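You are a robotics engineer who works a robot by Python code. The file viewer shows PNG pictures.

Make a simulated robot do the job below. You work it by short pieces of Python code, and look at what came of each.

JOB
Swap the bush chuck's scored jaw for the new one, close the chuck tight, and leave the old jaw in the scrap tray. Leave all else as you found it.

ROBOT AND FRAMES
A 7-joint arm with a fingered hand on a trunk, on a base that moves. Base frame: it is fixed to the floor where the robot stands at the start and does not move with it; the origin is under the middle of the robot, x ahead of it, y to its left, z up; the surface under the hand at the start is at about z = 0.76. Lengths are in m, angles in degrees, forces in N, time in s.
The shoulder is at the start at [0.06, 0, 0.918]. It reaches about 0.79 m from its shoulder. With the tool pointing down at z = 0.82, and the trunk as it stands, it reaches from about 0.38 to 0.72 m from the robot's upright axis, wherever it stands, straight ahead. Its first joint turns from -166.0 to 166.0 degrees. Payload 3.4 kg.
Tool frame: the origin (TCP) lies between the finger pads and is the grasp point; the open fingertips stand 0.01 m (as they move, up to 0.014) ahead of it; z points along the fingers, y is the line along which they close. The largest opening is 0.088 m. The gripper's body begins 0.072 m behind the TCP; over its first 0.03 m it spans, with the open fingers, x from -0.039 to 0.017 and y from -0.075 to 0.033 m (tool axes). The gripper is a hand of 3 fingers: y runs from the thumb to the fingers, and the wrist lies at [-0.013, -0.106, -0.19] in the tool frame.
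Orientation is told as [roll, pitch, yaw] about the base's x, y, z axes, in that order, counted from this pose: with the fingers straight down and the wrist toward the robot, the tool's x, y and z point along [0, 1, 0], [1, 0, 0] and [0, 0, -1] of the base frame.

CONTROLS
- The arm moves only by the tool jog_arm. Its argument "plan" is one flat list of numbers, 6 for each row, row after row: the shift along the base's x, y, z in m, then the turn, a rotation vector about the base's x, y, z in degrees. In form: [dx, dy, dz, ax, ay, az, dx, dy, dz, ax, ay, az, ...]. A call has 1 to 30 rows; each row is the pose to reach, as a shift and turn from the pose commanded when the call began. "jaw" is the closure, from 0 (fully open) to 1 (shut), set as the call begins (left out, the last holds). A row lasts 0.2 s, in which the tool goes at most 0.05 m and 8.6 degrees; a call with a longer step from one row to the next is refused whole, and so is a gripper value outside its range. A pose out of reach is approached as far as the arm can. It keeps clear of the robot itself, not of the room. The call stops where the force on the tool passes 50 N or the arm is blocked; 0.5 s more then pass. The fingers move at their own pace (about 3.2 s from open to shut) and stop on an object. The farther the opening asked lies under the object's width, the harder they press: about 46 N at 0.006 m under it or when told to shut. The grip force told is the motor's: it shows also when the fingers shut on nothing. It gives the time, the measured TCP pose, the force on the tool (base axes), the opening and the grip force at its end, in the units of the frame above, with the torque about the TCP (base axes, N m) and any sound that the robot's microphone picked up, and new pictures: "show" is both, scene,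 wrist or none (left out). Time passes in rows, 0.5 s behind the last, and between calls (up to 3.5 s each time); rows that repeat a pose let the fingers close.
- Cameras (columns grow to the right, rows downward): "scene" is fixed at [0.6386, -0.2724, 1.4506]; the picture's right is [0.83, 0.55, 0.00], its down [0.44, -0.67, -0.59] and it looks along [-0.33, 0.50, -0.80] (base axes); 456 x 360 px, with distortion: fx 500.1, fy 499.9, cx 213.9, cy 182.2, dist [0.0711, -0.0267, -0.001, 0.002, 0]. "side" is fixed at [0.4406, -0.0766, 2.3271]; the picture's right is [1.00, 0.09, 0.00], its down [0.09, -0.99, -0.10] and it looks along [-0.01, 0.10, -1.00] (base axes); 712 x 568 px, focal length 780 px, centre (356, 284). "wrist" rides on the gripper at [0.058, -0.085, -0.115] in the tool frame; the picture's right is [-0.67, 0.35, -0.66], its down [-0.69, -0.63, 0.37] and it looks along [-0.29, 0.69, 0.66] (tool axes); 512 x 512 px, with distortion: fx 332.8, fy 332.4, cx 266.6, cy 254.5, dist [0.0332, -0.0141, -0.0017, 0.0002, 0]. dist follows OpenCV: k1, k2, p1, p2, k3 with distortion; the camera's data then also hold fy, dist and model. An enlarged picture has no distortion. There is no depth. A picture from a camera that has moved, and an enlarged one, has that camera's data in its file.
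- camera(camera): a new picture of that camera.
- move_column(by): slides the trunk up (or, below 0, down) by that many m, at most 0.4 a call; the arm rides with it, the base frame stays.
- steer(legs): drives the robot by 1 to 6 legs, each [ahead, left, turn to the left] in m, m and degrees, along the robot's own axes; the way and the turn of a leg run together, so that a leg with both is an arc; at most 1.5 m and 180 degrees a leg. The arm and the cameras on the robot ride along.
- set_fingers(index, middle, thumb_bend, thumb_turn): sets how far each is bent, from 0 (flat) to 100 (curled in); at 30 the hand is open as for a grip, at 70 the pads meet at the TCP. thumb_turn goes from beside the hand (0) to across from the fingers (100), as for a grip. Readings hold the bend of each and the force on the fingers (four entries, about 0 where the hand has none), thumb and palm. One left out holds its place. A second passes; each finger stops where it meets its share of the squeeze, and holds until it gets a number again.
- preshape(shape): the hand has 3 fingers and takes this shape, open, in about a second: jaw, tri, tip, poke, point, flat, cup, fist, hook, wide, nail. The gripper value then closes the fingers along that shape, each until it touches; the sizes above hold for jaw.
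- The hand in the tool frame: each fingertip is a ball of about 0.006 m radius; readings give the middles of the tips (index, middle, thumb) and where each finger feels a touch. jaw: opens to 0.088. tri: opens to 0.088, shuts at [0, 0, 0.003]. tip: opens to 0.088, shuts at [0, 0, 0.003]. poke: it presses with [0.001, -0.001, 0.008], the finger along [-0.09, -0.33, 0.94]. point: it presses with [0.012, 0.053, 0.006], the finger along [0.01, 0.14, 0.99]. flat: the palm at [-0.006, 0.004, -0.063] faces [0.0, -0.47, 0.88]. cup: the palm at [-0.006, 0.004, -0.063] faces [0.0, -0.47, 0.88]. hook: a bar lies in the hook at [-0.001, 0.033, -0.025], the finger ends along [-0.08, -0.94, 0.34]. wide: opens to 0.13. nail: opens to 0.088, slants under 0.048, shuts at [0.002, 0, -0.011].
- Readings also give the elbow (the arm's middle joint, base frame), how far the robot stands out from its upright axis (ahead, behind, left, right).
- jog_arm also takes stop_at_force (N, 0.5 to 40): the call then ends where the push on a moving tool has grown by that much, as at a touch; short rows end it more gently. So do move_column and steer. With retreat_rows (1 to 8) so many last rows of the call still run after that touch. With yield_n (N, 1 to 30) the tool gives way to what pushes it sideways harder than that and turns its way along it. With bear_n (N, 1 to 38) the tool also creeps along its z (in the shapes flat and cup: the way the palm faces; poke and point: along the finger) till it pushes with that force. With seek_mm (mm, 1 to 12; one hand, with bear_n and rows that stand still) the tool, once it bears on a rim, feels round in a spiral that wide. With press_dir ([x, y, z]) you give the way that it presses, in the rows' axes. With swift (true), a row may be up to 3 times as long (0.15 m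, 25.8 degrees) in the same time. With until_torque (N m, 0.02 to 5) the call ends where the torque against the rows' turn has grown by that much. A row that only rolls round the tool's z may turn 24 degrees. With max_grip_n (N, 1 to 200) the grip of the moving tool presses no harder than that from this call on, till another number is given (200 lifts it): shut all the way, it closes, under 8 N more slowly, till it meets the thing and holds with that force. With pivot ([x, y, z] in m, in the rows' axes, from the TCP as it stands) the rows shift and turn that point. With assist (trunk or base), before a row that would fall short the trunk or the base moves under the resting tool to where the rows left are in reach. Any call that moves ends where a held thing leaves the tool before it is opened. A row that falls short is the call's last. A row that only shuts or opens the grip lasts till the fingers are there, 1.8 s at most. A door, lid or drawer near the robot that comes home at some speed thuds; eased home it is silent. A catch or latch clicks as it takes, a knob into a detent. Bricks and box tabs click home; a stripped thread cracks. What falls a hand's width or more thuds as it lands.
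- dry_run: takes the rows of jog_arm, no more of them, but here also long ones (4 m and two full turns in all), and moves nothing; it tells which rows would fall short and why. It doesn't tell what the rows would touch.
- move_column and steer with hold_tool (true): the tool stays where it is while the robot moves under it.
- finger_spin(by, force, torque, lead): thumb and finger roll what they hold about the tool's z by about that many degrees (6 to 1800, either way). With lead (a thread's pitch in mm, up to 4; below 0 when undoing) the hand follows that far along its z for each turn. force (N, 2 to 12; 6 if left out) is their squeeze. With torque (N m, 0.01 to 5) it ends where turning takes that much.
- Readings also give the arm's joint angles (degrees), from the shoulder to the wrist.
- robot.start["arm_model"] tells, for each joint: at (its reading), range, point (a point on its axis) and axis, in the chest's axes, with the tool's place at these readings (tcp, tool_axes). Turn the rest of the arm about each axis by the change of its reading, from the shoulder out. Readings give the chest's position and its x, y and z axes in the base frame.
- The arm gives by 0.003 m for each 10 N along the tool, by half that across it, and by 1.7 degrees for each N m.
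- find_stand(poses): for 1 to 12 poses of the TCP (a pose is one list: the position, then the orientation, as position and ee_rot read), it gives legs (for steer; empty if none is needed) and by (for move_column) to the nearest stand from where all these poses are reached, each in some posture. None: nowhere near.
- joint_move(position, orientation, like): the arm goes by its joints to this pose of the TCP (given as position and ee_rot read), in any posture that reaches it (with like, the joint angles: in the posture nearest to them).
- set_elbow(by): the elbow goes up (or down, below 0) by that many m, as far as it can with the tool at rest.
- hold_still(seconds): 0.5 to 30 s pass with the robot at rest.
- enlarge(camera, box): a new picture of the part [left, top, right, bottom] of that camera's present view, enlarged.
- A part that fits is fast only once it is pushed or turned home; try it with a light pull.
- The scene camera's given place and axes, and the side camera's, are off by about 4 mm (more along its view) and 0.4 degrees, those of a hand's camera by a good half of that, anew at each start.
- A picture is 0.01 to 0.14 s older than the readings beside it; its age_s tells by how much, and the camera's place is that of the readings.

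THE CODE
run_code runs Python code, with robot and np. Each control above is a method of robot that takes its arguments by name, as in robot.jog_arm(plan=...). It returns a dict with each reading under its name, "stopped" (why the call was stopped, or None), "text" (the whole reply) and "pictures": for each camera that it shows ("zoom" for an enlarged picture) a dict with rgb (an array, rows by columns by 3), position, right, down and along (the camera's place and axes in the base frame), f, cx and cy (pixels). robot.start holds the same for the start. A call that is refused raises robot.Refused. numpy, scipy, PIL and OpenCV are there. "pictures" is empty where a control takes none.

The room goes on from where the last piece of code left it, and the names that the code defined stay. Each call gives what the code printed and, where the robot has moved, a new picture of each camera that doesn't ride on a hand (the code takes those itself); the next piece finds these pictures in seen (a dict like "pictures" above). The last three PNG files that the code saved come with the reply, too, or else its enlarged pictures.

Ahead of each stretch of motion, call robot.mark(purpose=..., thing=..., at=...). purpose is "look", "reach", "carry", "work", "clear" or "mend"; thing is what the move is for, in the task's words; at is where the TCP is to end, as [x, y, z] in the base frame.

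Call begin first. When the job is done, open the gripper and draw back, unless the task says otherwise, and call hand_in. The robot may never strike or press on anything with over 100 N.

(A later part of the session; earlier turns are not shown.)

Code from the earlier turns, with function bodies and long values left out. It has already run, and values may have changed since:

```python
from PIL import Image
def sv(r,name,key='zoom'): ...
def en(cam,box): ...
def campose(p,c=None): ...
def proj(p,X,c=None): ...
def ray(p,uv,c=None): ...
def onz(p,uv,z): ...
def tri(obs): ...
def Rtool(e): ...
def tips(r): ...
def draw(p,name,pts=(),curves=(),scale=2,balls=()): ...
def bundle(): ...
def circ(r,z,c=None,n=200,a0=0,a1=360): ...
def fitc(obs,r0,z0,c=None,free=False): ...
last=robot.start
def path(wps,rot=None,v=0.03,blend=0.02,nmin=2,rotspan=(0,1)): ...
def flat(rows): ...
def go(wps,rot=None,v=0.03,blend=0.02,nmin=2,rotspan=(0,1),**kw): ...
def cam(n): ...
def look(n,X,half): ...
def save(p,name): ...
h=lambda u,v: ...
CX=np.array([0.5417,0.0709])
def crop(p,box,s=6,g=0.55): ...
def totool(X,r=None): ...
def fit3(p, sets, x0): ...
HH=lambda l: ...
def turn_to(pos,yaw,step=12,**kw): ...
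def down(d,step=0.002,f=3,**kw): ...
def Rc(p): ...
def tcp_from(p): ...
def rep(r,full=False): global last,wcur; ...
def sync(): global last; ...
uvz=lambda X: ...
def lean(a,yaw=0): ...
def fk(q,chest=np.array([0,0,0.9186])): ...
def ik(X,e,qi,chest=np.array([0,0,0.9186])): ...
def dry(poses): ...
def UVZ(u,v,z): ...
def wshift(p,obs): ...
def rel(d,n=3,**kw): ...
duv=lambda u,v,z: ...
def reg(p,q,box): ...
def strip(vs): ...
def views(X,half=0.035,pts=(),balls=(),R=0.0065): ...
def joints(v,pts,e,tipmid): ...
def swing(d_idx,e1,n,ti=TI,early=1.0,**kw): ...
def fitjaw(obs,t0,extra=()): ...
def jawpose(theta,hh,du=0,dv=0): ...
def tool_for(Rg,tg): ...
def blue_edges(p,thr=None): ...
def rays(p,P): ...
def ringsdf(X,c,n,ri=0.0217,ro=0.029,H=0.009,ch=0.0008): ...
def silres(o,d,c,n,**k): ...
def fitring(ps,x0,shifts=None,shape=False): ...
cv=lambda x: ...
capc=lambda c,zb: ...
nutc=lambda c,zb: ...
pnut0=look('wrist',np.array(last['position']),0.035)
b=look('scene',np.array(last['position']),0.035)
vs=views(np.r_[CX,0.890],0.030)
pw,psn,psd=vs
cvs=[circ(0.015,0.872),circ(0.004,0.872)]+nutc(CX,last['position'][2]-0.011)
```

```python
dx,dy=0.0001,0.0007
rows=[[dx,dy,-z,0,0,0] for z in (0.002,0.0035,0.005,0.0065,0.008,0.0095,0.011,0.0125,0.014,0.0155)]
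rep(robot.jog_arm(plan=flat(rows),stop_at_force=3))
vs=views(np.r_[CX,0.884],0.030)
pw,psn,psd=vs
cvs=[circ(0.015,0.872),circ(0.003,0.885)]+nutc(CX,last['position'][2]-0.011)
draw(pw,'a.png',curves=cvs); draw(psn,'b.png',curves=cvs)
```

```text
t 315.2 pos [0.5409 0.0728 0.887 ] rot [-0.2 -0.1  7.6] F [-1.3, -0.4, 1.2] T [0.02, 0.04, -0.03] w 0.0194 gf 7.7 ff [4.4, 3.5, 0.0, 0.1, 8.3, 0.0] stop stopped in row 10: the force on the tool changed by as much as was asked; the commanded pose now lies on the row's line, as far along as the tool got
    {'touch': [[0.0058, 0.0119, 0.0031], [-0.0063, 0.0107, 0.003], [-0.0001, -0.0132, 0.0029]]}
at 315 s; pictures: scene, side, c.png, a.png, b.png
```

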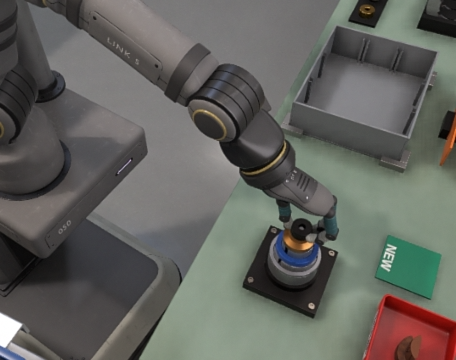

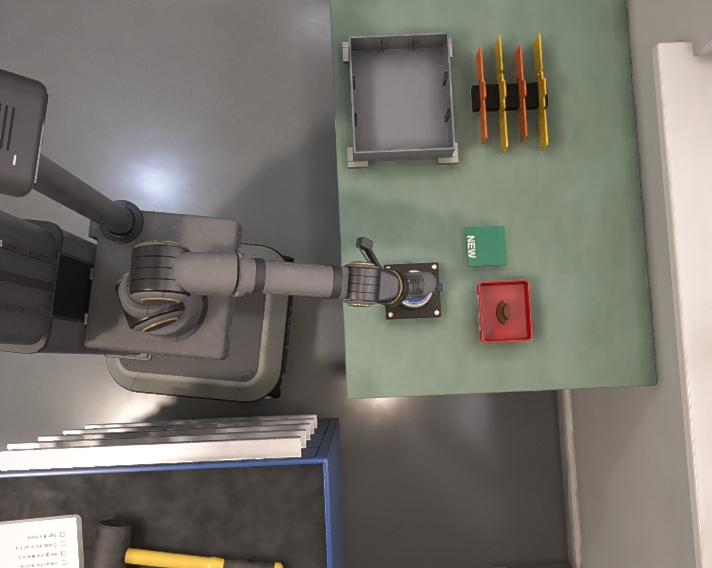

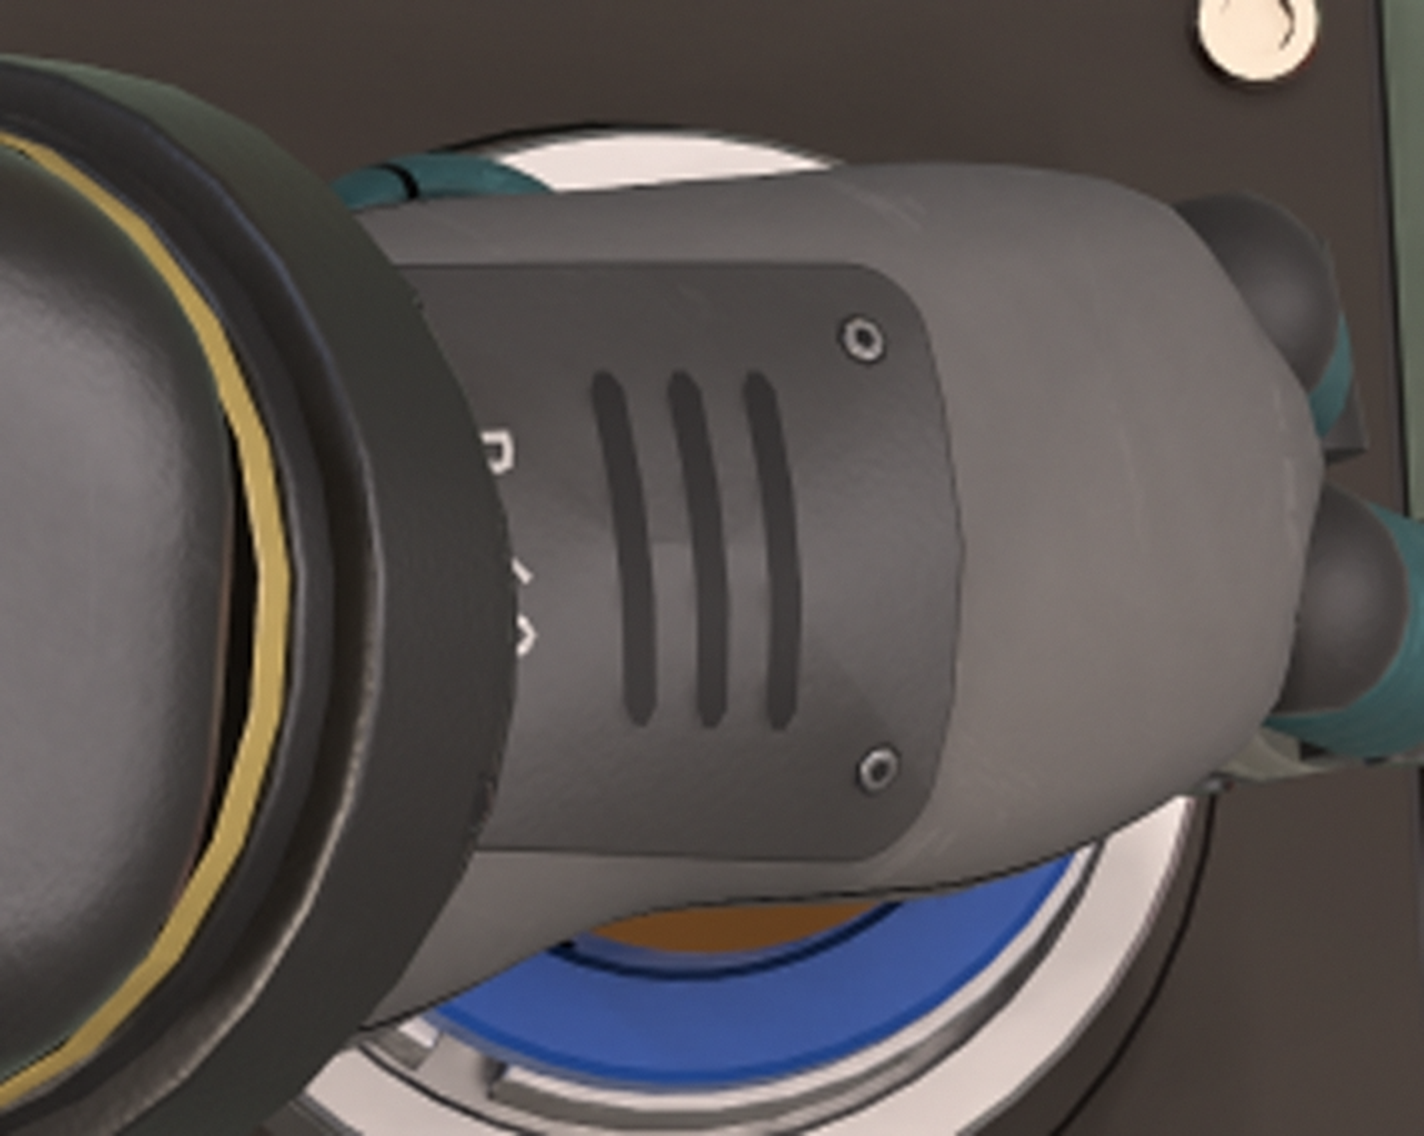

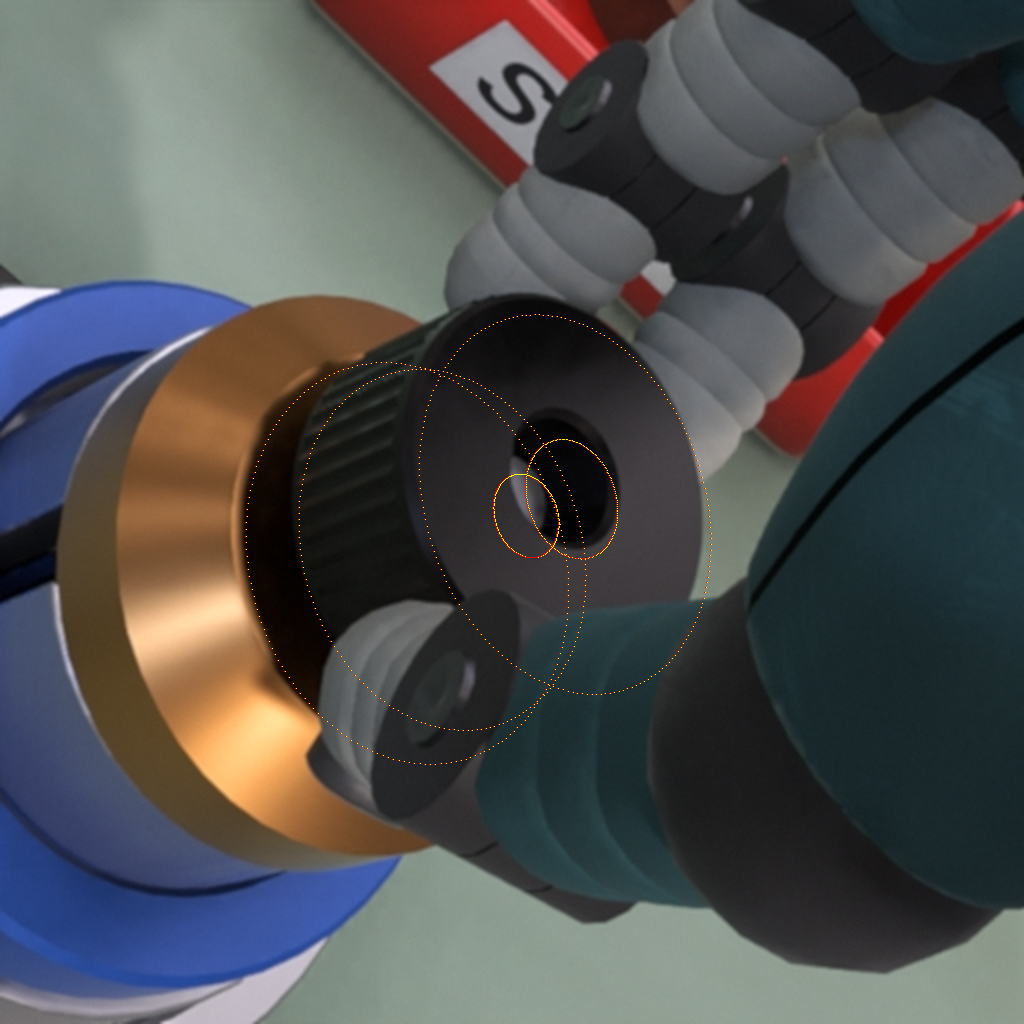

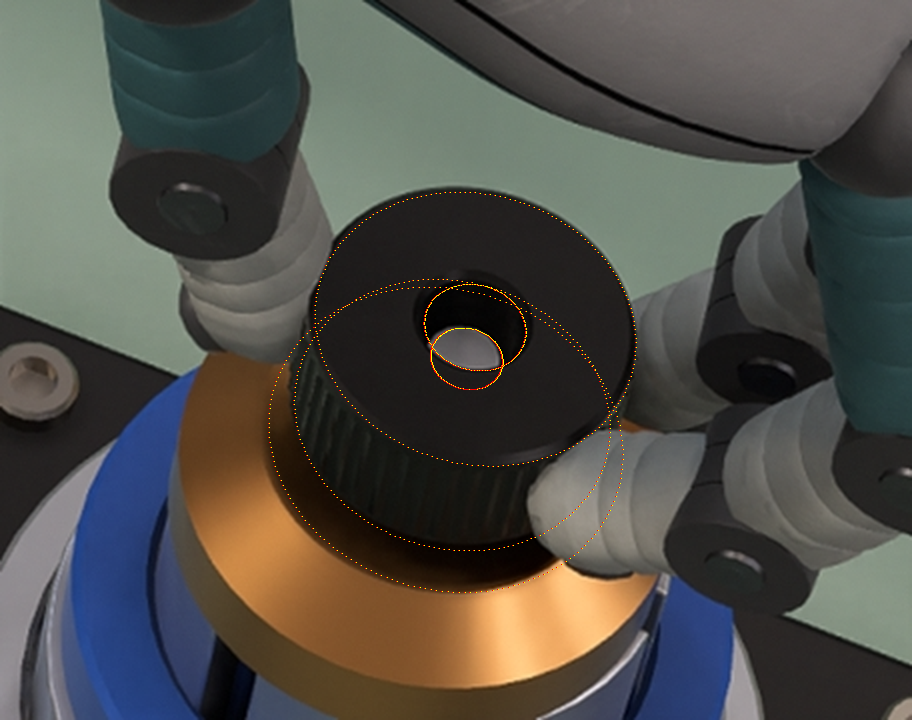

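```python
def prof(a,step):
    n=int(np.ceil(abs(a)/step)+1); w=np.ones(n); w[0]=w[-1]=0.5
    return a*np.cumsum(w)/w.sum()
def ecc():
    t=np.array(last['fingertips'])[:,:2]
    return Rtool(last['ee_rot'])@np.array([-0.0002,0.0011,0])
def nutview(name='b.png',zb=None):
    p=look('scene',np.r_[CX,0.880],0.028); zb=last['position'][2]-0.011 if zb is None else zb
    draw(p,name,curves=[circ(0.003,0.885)]+nutc(CX,zb)[:2]); return p
robot.mark(purpose="work",thing="the chuck's nut",at=[0.5412,0.0712,0.883])
rep(robot.jog_arm(plan=flat([[0,0,0,0,0,a] for a in prof(-88,11)]),pivot=list(ecc()),bear_n=2.5,until_torque=0.12),full=True)
p=nutview(); draw(look('wrist',np.r_[CX,0.884],0.036),'a.png')
```

```text
t: 317.6
position: [0.5417, 0.0738, 0.8871]
ee_rot: [-0.1, -0.1, -80.2]
contact_force: [-2.9, -0.9, 1.2]
wrist_torque: [-0.01, -0.02, 0.0]
grip_width: 0.0201
finger_force: 7.8
shape: tri
bend: [62.0, 62.0, 61.0, 100.0]
finger forces: [4.6, 4.4, 0.0, 0.0, 8.2, 0.1]
fingertips: [[0.0079, 0.0149, 0.0029], [-0.008, 0.0146, 0.0026], [0.0006, -0.0166, 0.0014]]
touch: [[0.0062, 0.0123, 0.0036], [-0.0061, 0.0124, 0.0028], [-0.0004, -0.0131, 0.0024]]
joint angles: [-47.2, 40.1, -42.7, 69.6, -11.3, 80.2, 94.0]
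elbow: [0.2046, 0.1224, 1.1016]
joints allow a turn about the tool's z of: [30.0, -200.0]
trunk travel left (down, up): [-0.391, 0.199]
robot x, y, heading: [-0.0037, 0.0031, 0.1]
stands out: [0.6, 0.245, 0.237, 0.237]
chest position: [-0.0004, 0.0008, 0.9167]
chest axes: [[1.0, 0.0, 0.0006], [0.0, 1.0, -0.0008], [-0.0006, 0.0008, 1.0]]
steady [0.5408 0.0732 0.8873] [ -0.02  -0.08 -80.24]
at 318 s; pictures: scene, side, b.png, a.png
```

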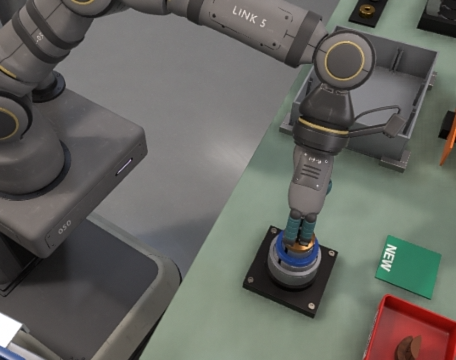

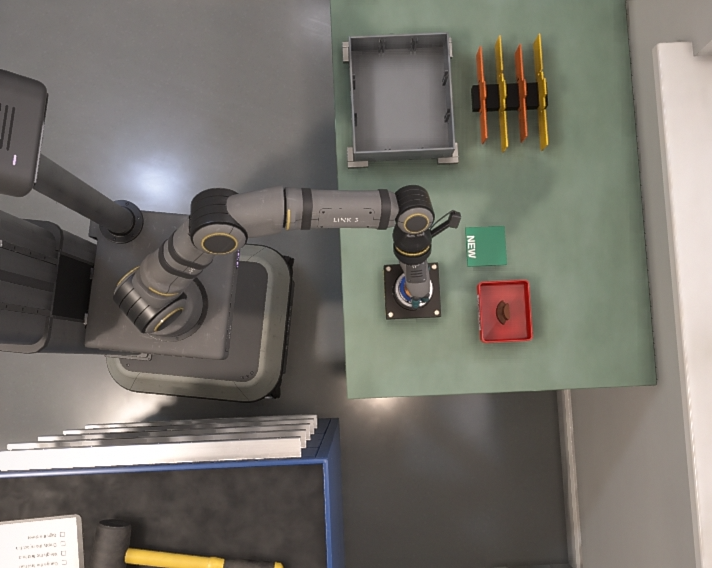

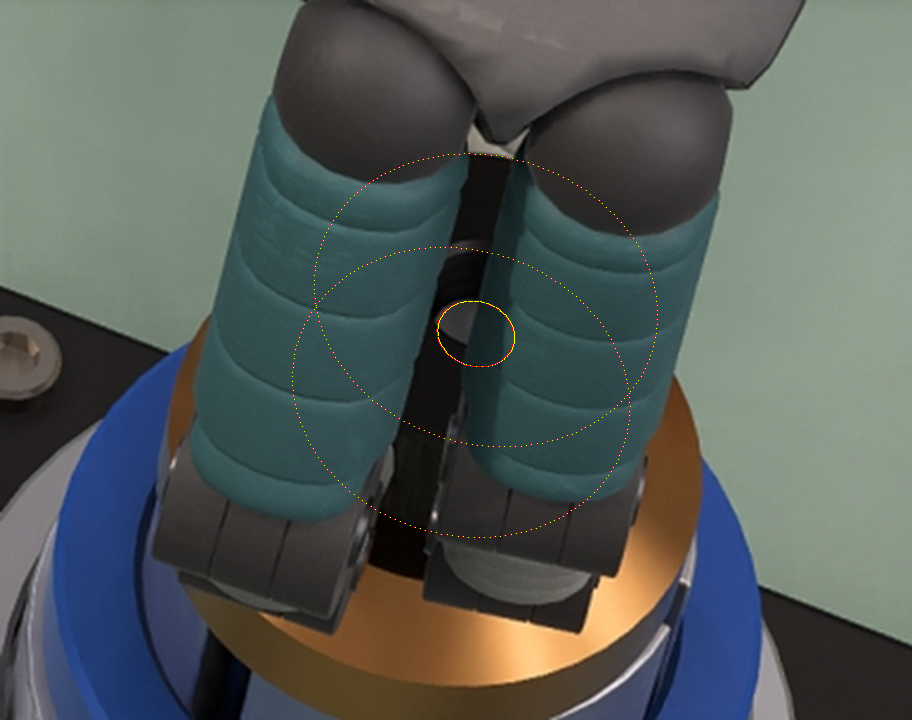

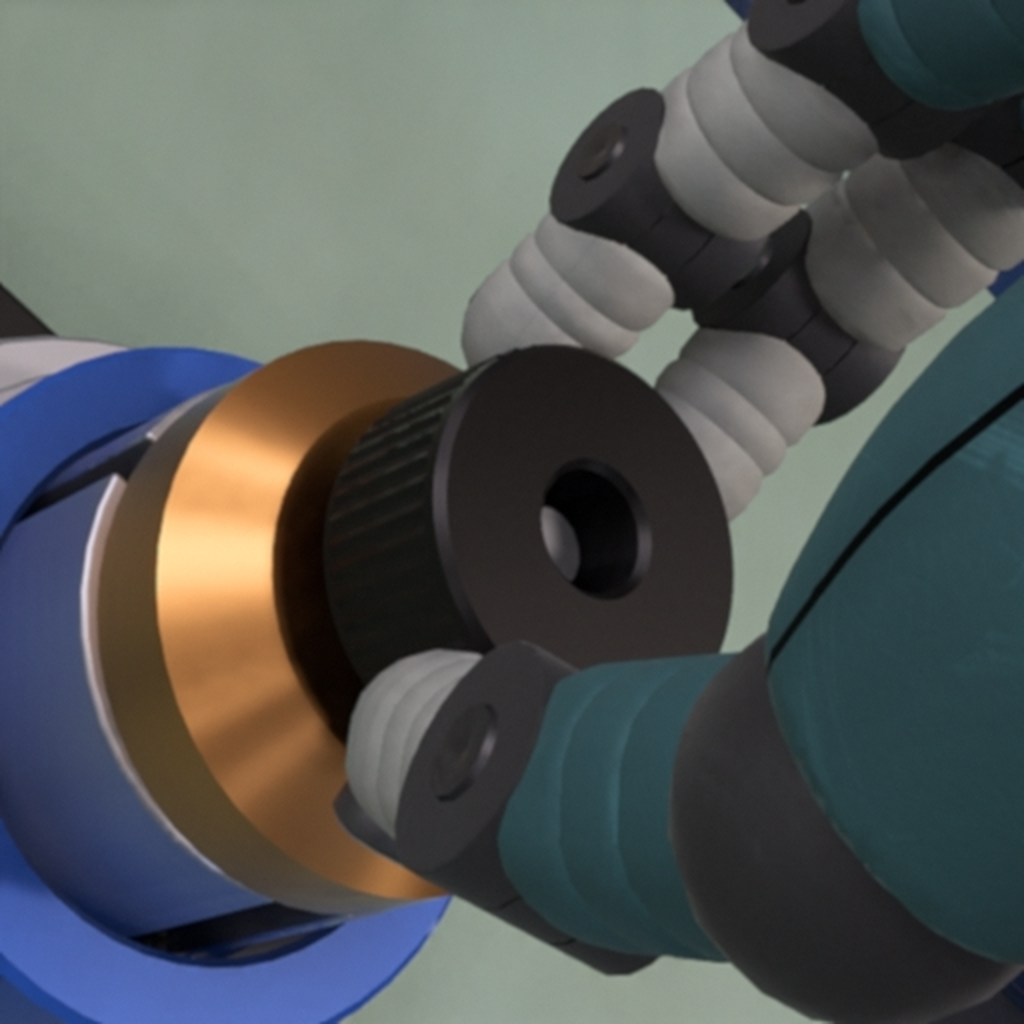

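```python
def back(a=164,d=(0,0,0)):
    pr=prof(a,17); d=np.array(d,float)
    return rep(robot.jog_arm(plan=flat([[0]*6]+[list(d*q/a)+[0,0,q] for q in pr]),pivot=list(ecc()),jaw=0.65))
def fwd(a=164,g=8,tq=0.12,step=14,bear=2.5):
    pr=prof(-a,step); kw=dict(bear_n=bear) if bear else {}
    return rep(robot.jog_arm(plan=flat([[0]*6]+[[0,0,0,0,0,q] for q in pr]),pivot=list(ecc()),jaw=1.0,max_grip_n=g,until_torque=tq,**kw))
back()
a1=look('wrist',np.r_[CX,0.884],0.036); draw(a1,'a.png',curves=[circ(0.003,0.885),circ(0.015,0.872)]+nutc(np.array(last['position'][:2])+ecc()[:2],0.876)[:2])
print(last['joint angles'],last['elbow'])
```

```text
t 322.3 pos [0.5423 0.0713 0.8854] rot [-0.   0.2 83.9] F [0.7, 1.0, 0.1] T [-0.03, 0.01, 0.0] w 0.0305 gf 0.1 ff [0.0, 0.0, 0.0, 0.1, 0.0, 0.0] stop None
[4.7, 34.2, 0.7, 69.2, 37.3, 78.1, -96.5] [0.2356, -0.0143, 1.1164]
at 322 s; pictures: scene, side, a.png
```

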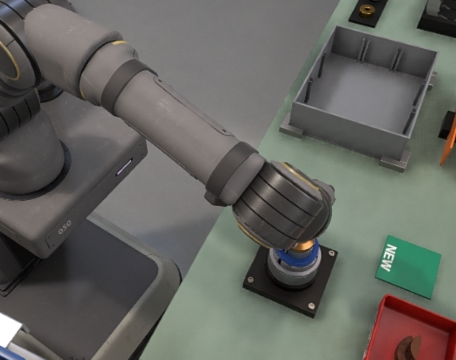

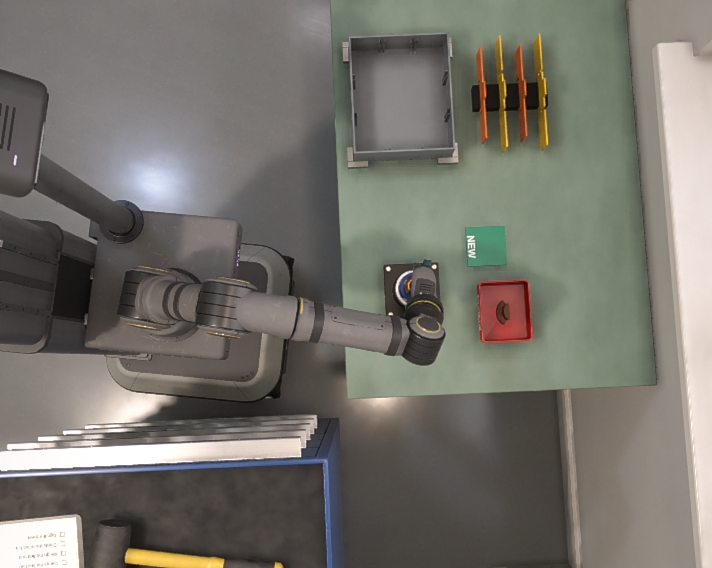

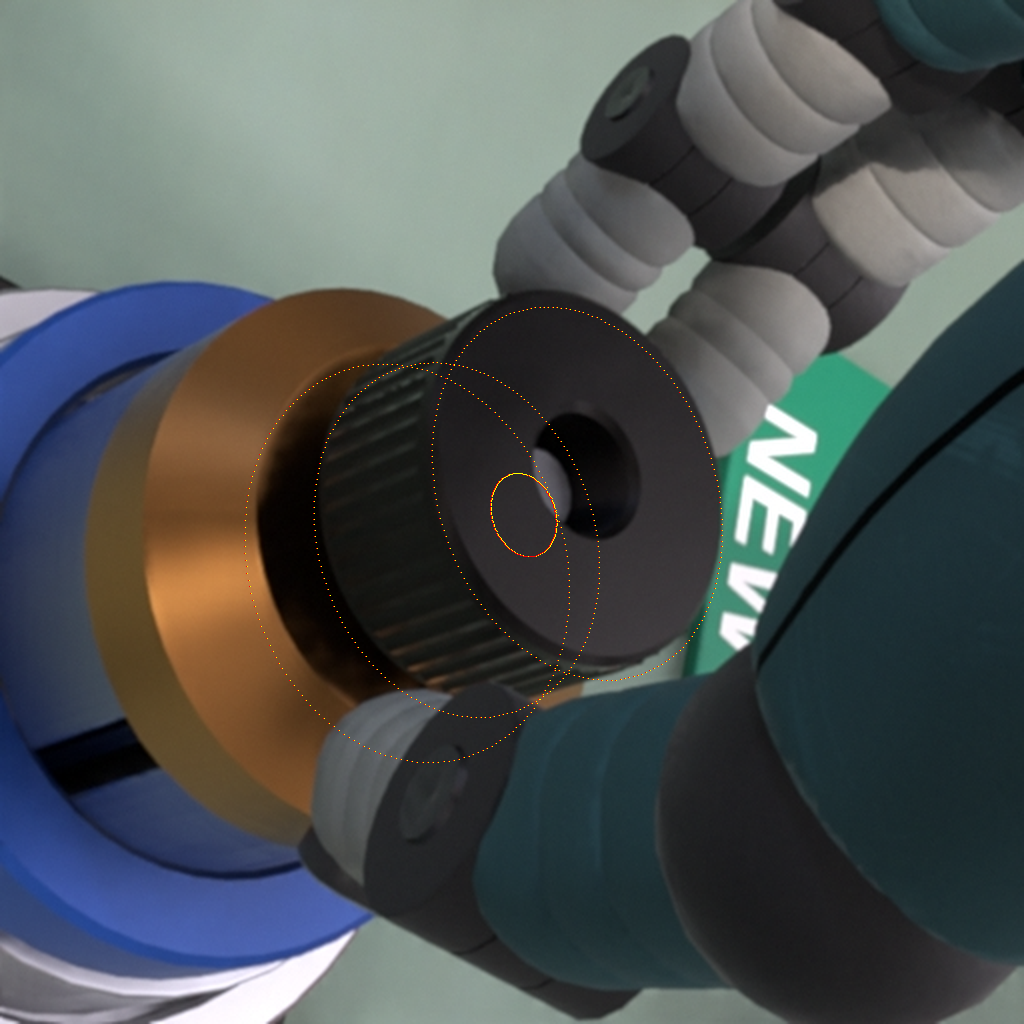

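```python
def edge_v(p):
    g=p['rgb'].astype(float).mean(-1); return g
p_prev=p
fwd()
p=nutview(zb=0.8763); draw(look('wrist',np.r_[CX,0.884],0.036),'a.png')
```

```text
t 327.0 pos [0.5417 0.0736 0.8826] rot [  0.2   0.1 -80.1] F [-3.8, 0.2, 2.1] T [-0.01, -0.01, 0.01] w 0.022 gf 8.1 ff [3.7, 3.7, 0.0, 0.0, 6.8, 0.0] stop None
    {'touch': [[0.0046, 0.0109, 0.0032], [-0.0056, 0.0131, 0.0024], [0.0001, -0.0128, 0.0019]]}
at 327 s; pictures: scene, side, b.png, a.png
```

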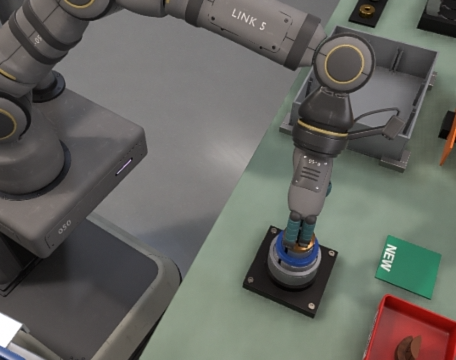

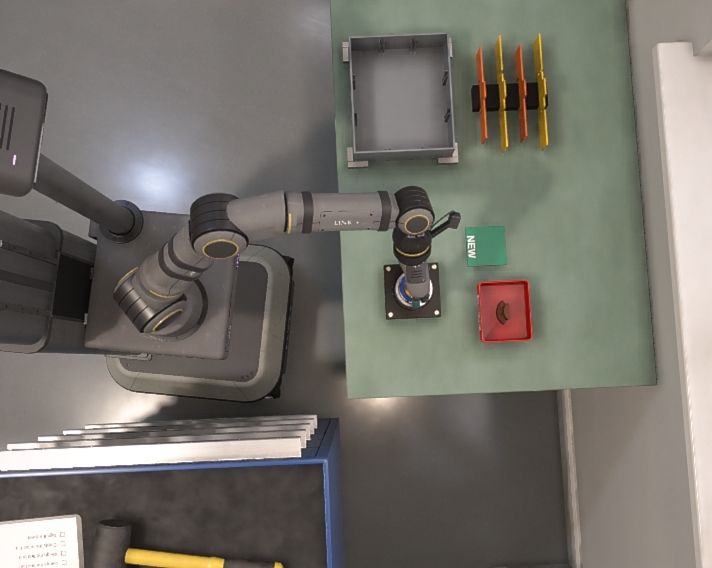

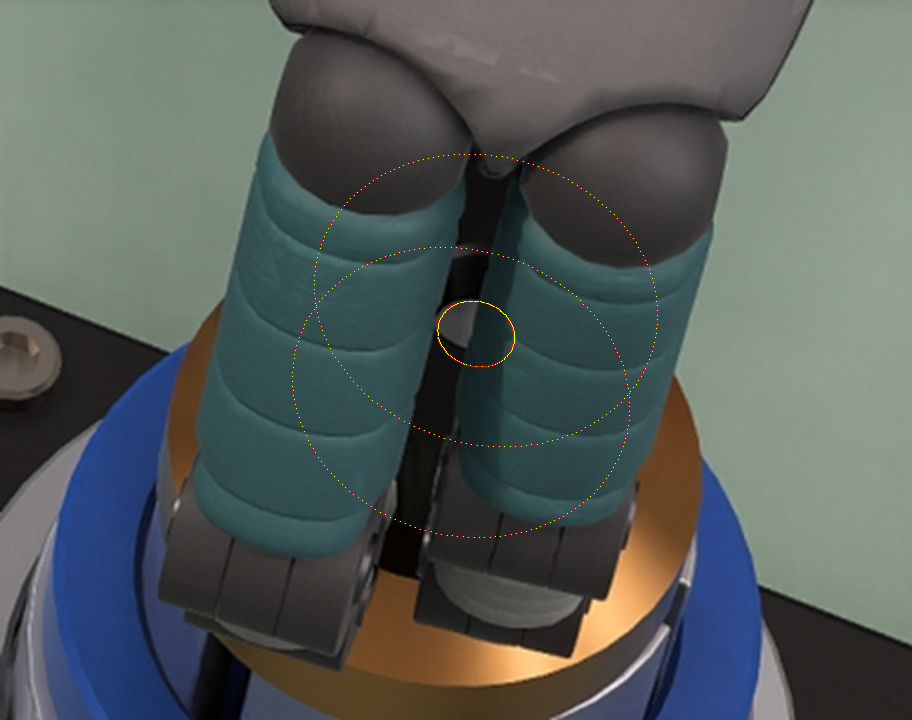

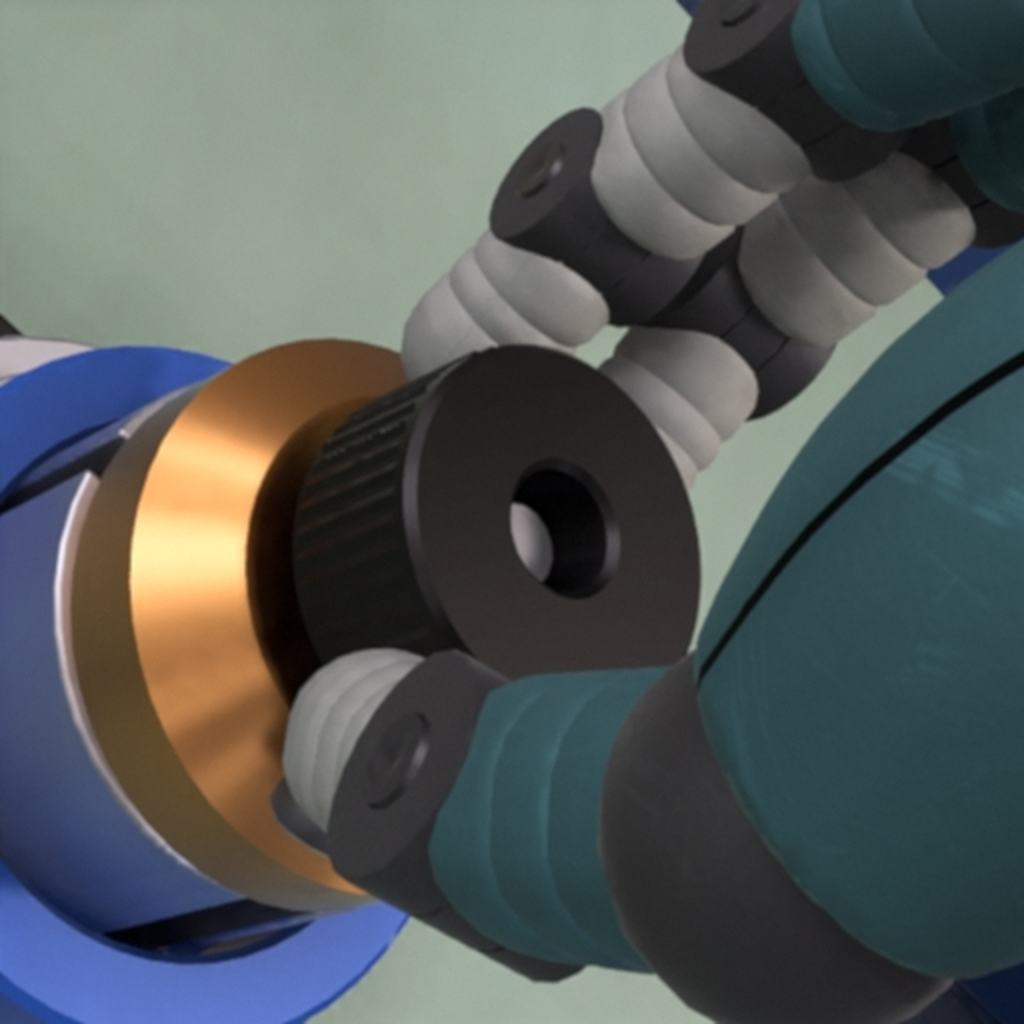

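```python
def fwd(a=164,g=8,tq=0.12,step=15):
    pr=prof(-a,step)
    return rep(robot.jog_arm(plan=flat([[0]*6]+[[0,0,0.0015*q/360,0,0,q] for q in pr]),pivot=list(ecc()),jaw=1.0,max_grip_n=g,until_torque=tq))
pics=[p_prev,p]
back(170,d=(-0.0005,0,0.0048)); fwd(174); pics.append(nutview(zb=0.875))
if not last['stopped']:
    back(174); fwd(174); pics.append(nutview(zb=0.8743))
def strip(pics,name='c.png'):
    ims=[np.clip(q['rgb'][100:200,205:265].astype(float)*2.5,0,255).astype(np.uint8) for q in pics]
    Image.fromarray(np.hstack(ims)).resize((60*len(ims)*4,400),Image.LANCZOS).save(name)
strip(pics); draw(look('wrist',np.r_[CX,0.884],0.036),'a.png'); print(last['joint angles'])
```

```text
t 331.6 pos [0.5411 0.0704 0.8848] rot [ 0.   0.  89.9] F [-0.1, 0.8, 0.5] T [0.01, -0.02, 0.02] w 0.0303 gf 0.0 ff [0.0, 0.0, 0.0, 0.0, 0.0, 0.0] stop None
t 335.7 pos [0.5413 0.0737 0.8856] rot [  0.3  -0.1 -84.2] F [-4.0, -0.4, 0.7] T [-0.01, 0.01, 0.05] w 0.0199 gf 7.7 ff [3.6, 5.1, 0.0, 0.1, 7.2, 0.0] stop None
    {'touch': [[0.0056, 0.0117, 0.0027], [-0.0061, 0.0118, 0.0028], [0.0, -0.0132, 0.0026]]}
t 339.8 pos [0.5424 0.0706 0.8858] rot [ 0.1  0.1 89.7] F [0.1, -0.1, 0.5] T [0.0, 0.0, -0.04] w 0.0297 gf 0.0 ff [0.0, 0.0, 0.1, 0.1, 0.0, 0.1] stop None
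t 343.9 pos [0.541  0.0734 0.8846] rot [  0.3   0.2 -84.2] F [-2.0, -1.6, -0.3] T [0.04, 0.03, 0.04] w 0.0194 gf 7.9 ff [4.7, 4.4, 0.0, 0.0, 6.6, 0.1] stop None
    {'touch': [[0.0063, 0.0111, 0.0036], [-0.0054, 0.0129, 0.0029], [-0.0004, -0.0127, 0.0023]]}
[-42.4, 39.8, -35.5, 67.0, -14.7, 83.6, 99.3]
at 344 s; pictures: scene, side, b.png, c.png, a.png
```

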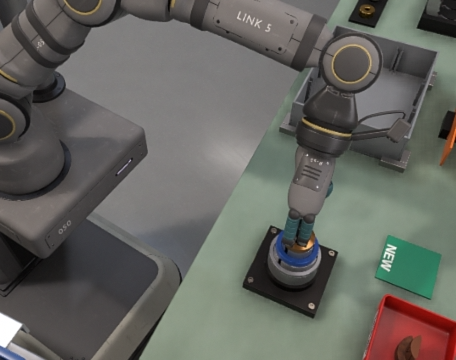

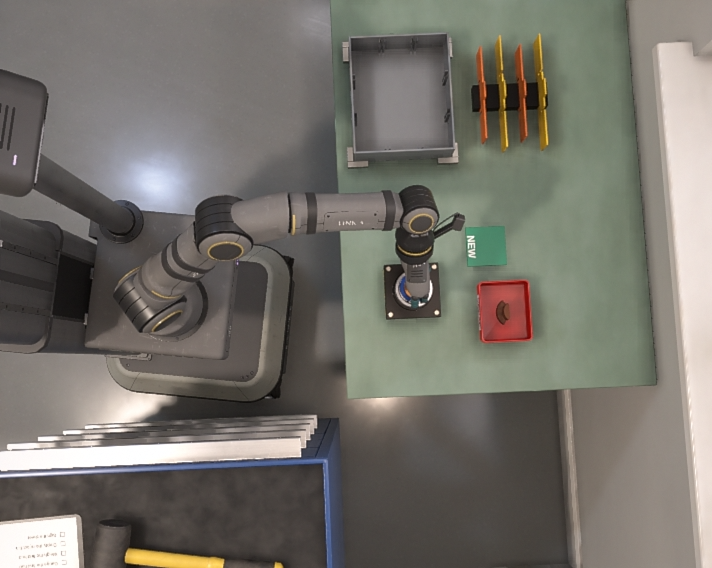

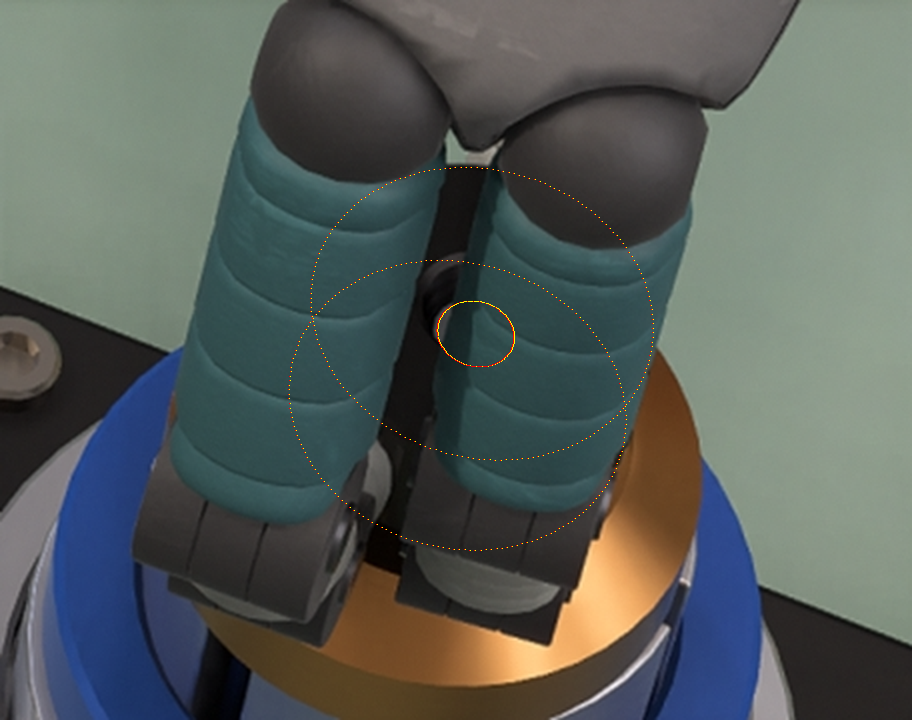

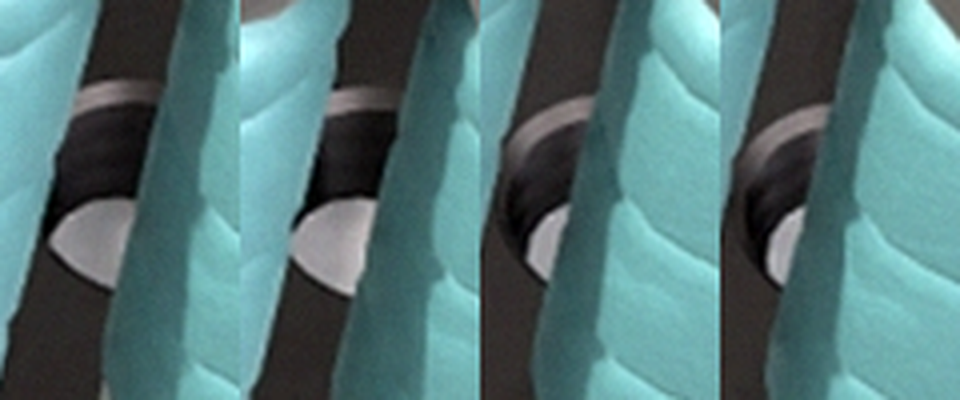

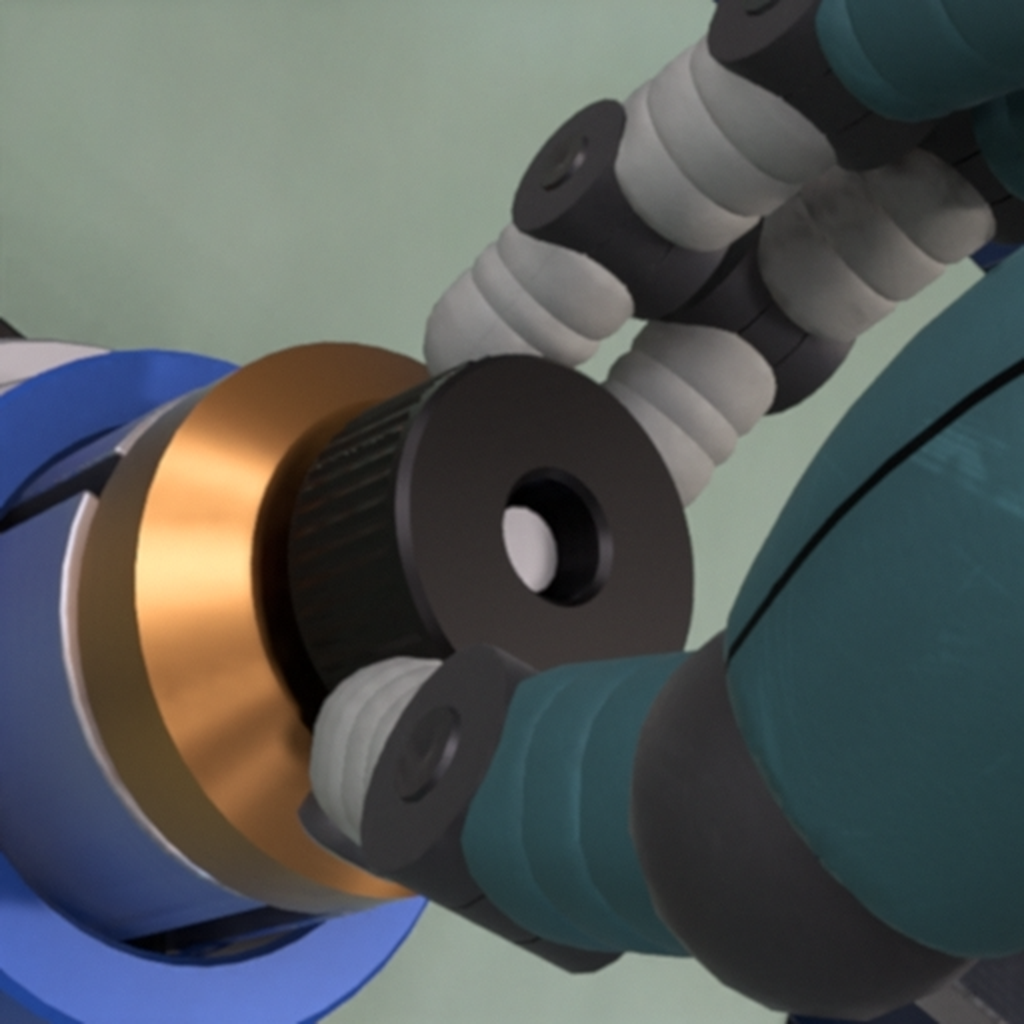

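```python
def fwd(a=164,g=8,tq=0.12,step=15):
    pr=prof(-a,step)
    return rep(robot.jog_arm(plan=flat([[0]*6]+[[0,0,0.00125*q/360,0,0,q] for q in pr]),pivot=list(ecc()),jaw=1.0,max_grip_n=g,until_torque=tq))
for i in range(3):
    back(174,d=(-0.0002 if i==0 else 0,0,0)); fwd(174,g=10); pics.append(nutview(zb=0.872))
    if last['stopped'] or last['wrist_torque'][2]>0.09: break
strip(pics[-4:]); draw(look('wrist',np.r_[CX,0.880],0.036),'a.png'); print(last['joint angles'])
```

```text
t 347.9 pos [0.5411 0.0708 0.8859] rot [-0.  -0.  89.8] F [0.1, -0.2, -0.2] T [-0.02, -0.01, -0.01] w 0.0313 gf 0.0 ff [0.1, 0.1, 0.1, 0.0, 0.1, 0.0] stop None
t 352.0 pos [0.5409 0.0748 0.8839] rot [  0.4   0.1 -84.2] F [-3.5, -0.6, 0.2] T [0.0, -0.02, 0.04] w 0.0215 gf 9.9 ff [3.8, 4.7, 0.0, 0.1, 7.5, 0.0] stop None
    {'touch': [[0.0046, 0.0131, 0.0028], [-0.0056, 0.0132, 0.0037], [0.0002, -0.0115, 0.0023]]}
t 356.2 pos [0.5414 0.0723 0.884 ] rot [-0.2 -0.1 89.7] F [0.8, 0.0, -0.6] T [0.02, -0.02, -0.02] w 0.0312 gf 0.1 ff [0.0, 0.0, 0.1, 0.1, 0.0, 0.1] stop None
t 360.3 pos [0.5408 0.0741 0.8843] rot [  0.2   0.1 -84.1] F [-3.6, -2.3, 0.0] T [-0.02, 0.04, 0.01] w 0.0194 gf 10.0 ff [4.8, 5.9, 0.1, 0.0, 8.3, 0.0] stop None
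    {'touch': [[0.0058, 0.0123, 0.0039], [-0.0067, 0.0137, 0.0041], [0.0011, -0.0128, 0.0021]]}
t 364.8 pos [0.5422 0.0711 0.8836] rot [-0.   0.2 89.8] F [0.5, 0.1, 0.2] T [-0.02, -0.03, 0.03] w 0.0298 gf 0.1 ff [0.0, 0.0, 0.0, 0.0, 0.0, 0.1] stop None
t 368.8 pos [0.5413 0.0733 0.8831] rot [  0.5   0.1 -84. ] F [-3.9, -3.9, -0.2] T [-0.02, 0.03, 0.01] w 0.0206 gf 9.8 ff [5.5, 6.2, 0.0, 0.0, 7.1, 0.1] stop None
    {'touch': [[0.0061, 0.0117, 0.0029], [-0.0055, 0.0122, 0.0035], [-0.0008, -0.0133, 0.0016]]}
[-42.5, 39.6, -35.3, 67.7, -15.1, 83.0, 99.6]
at 369 s; pictures: scene, side, b.png, c.png, a.png
```

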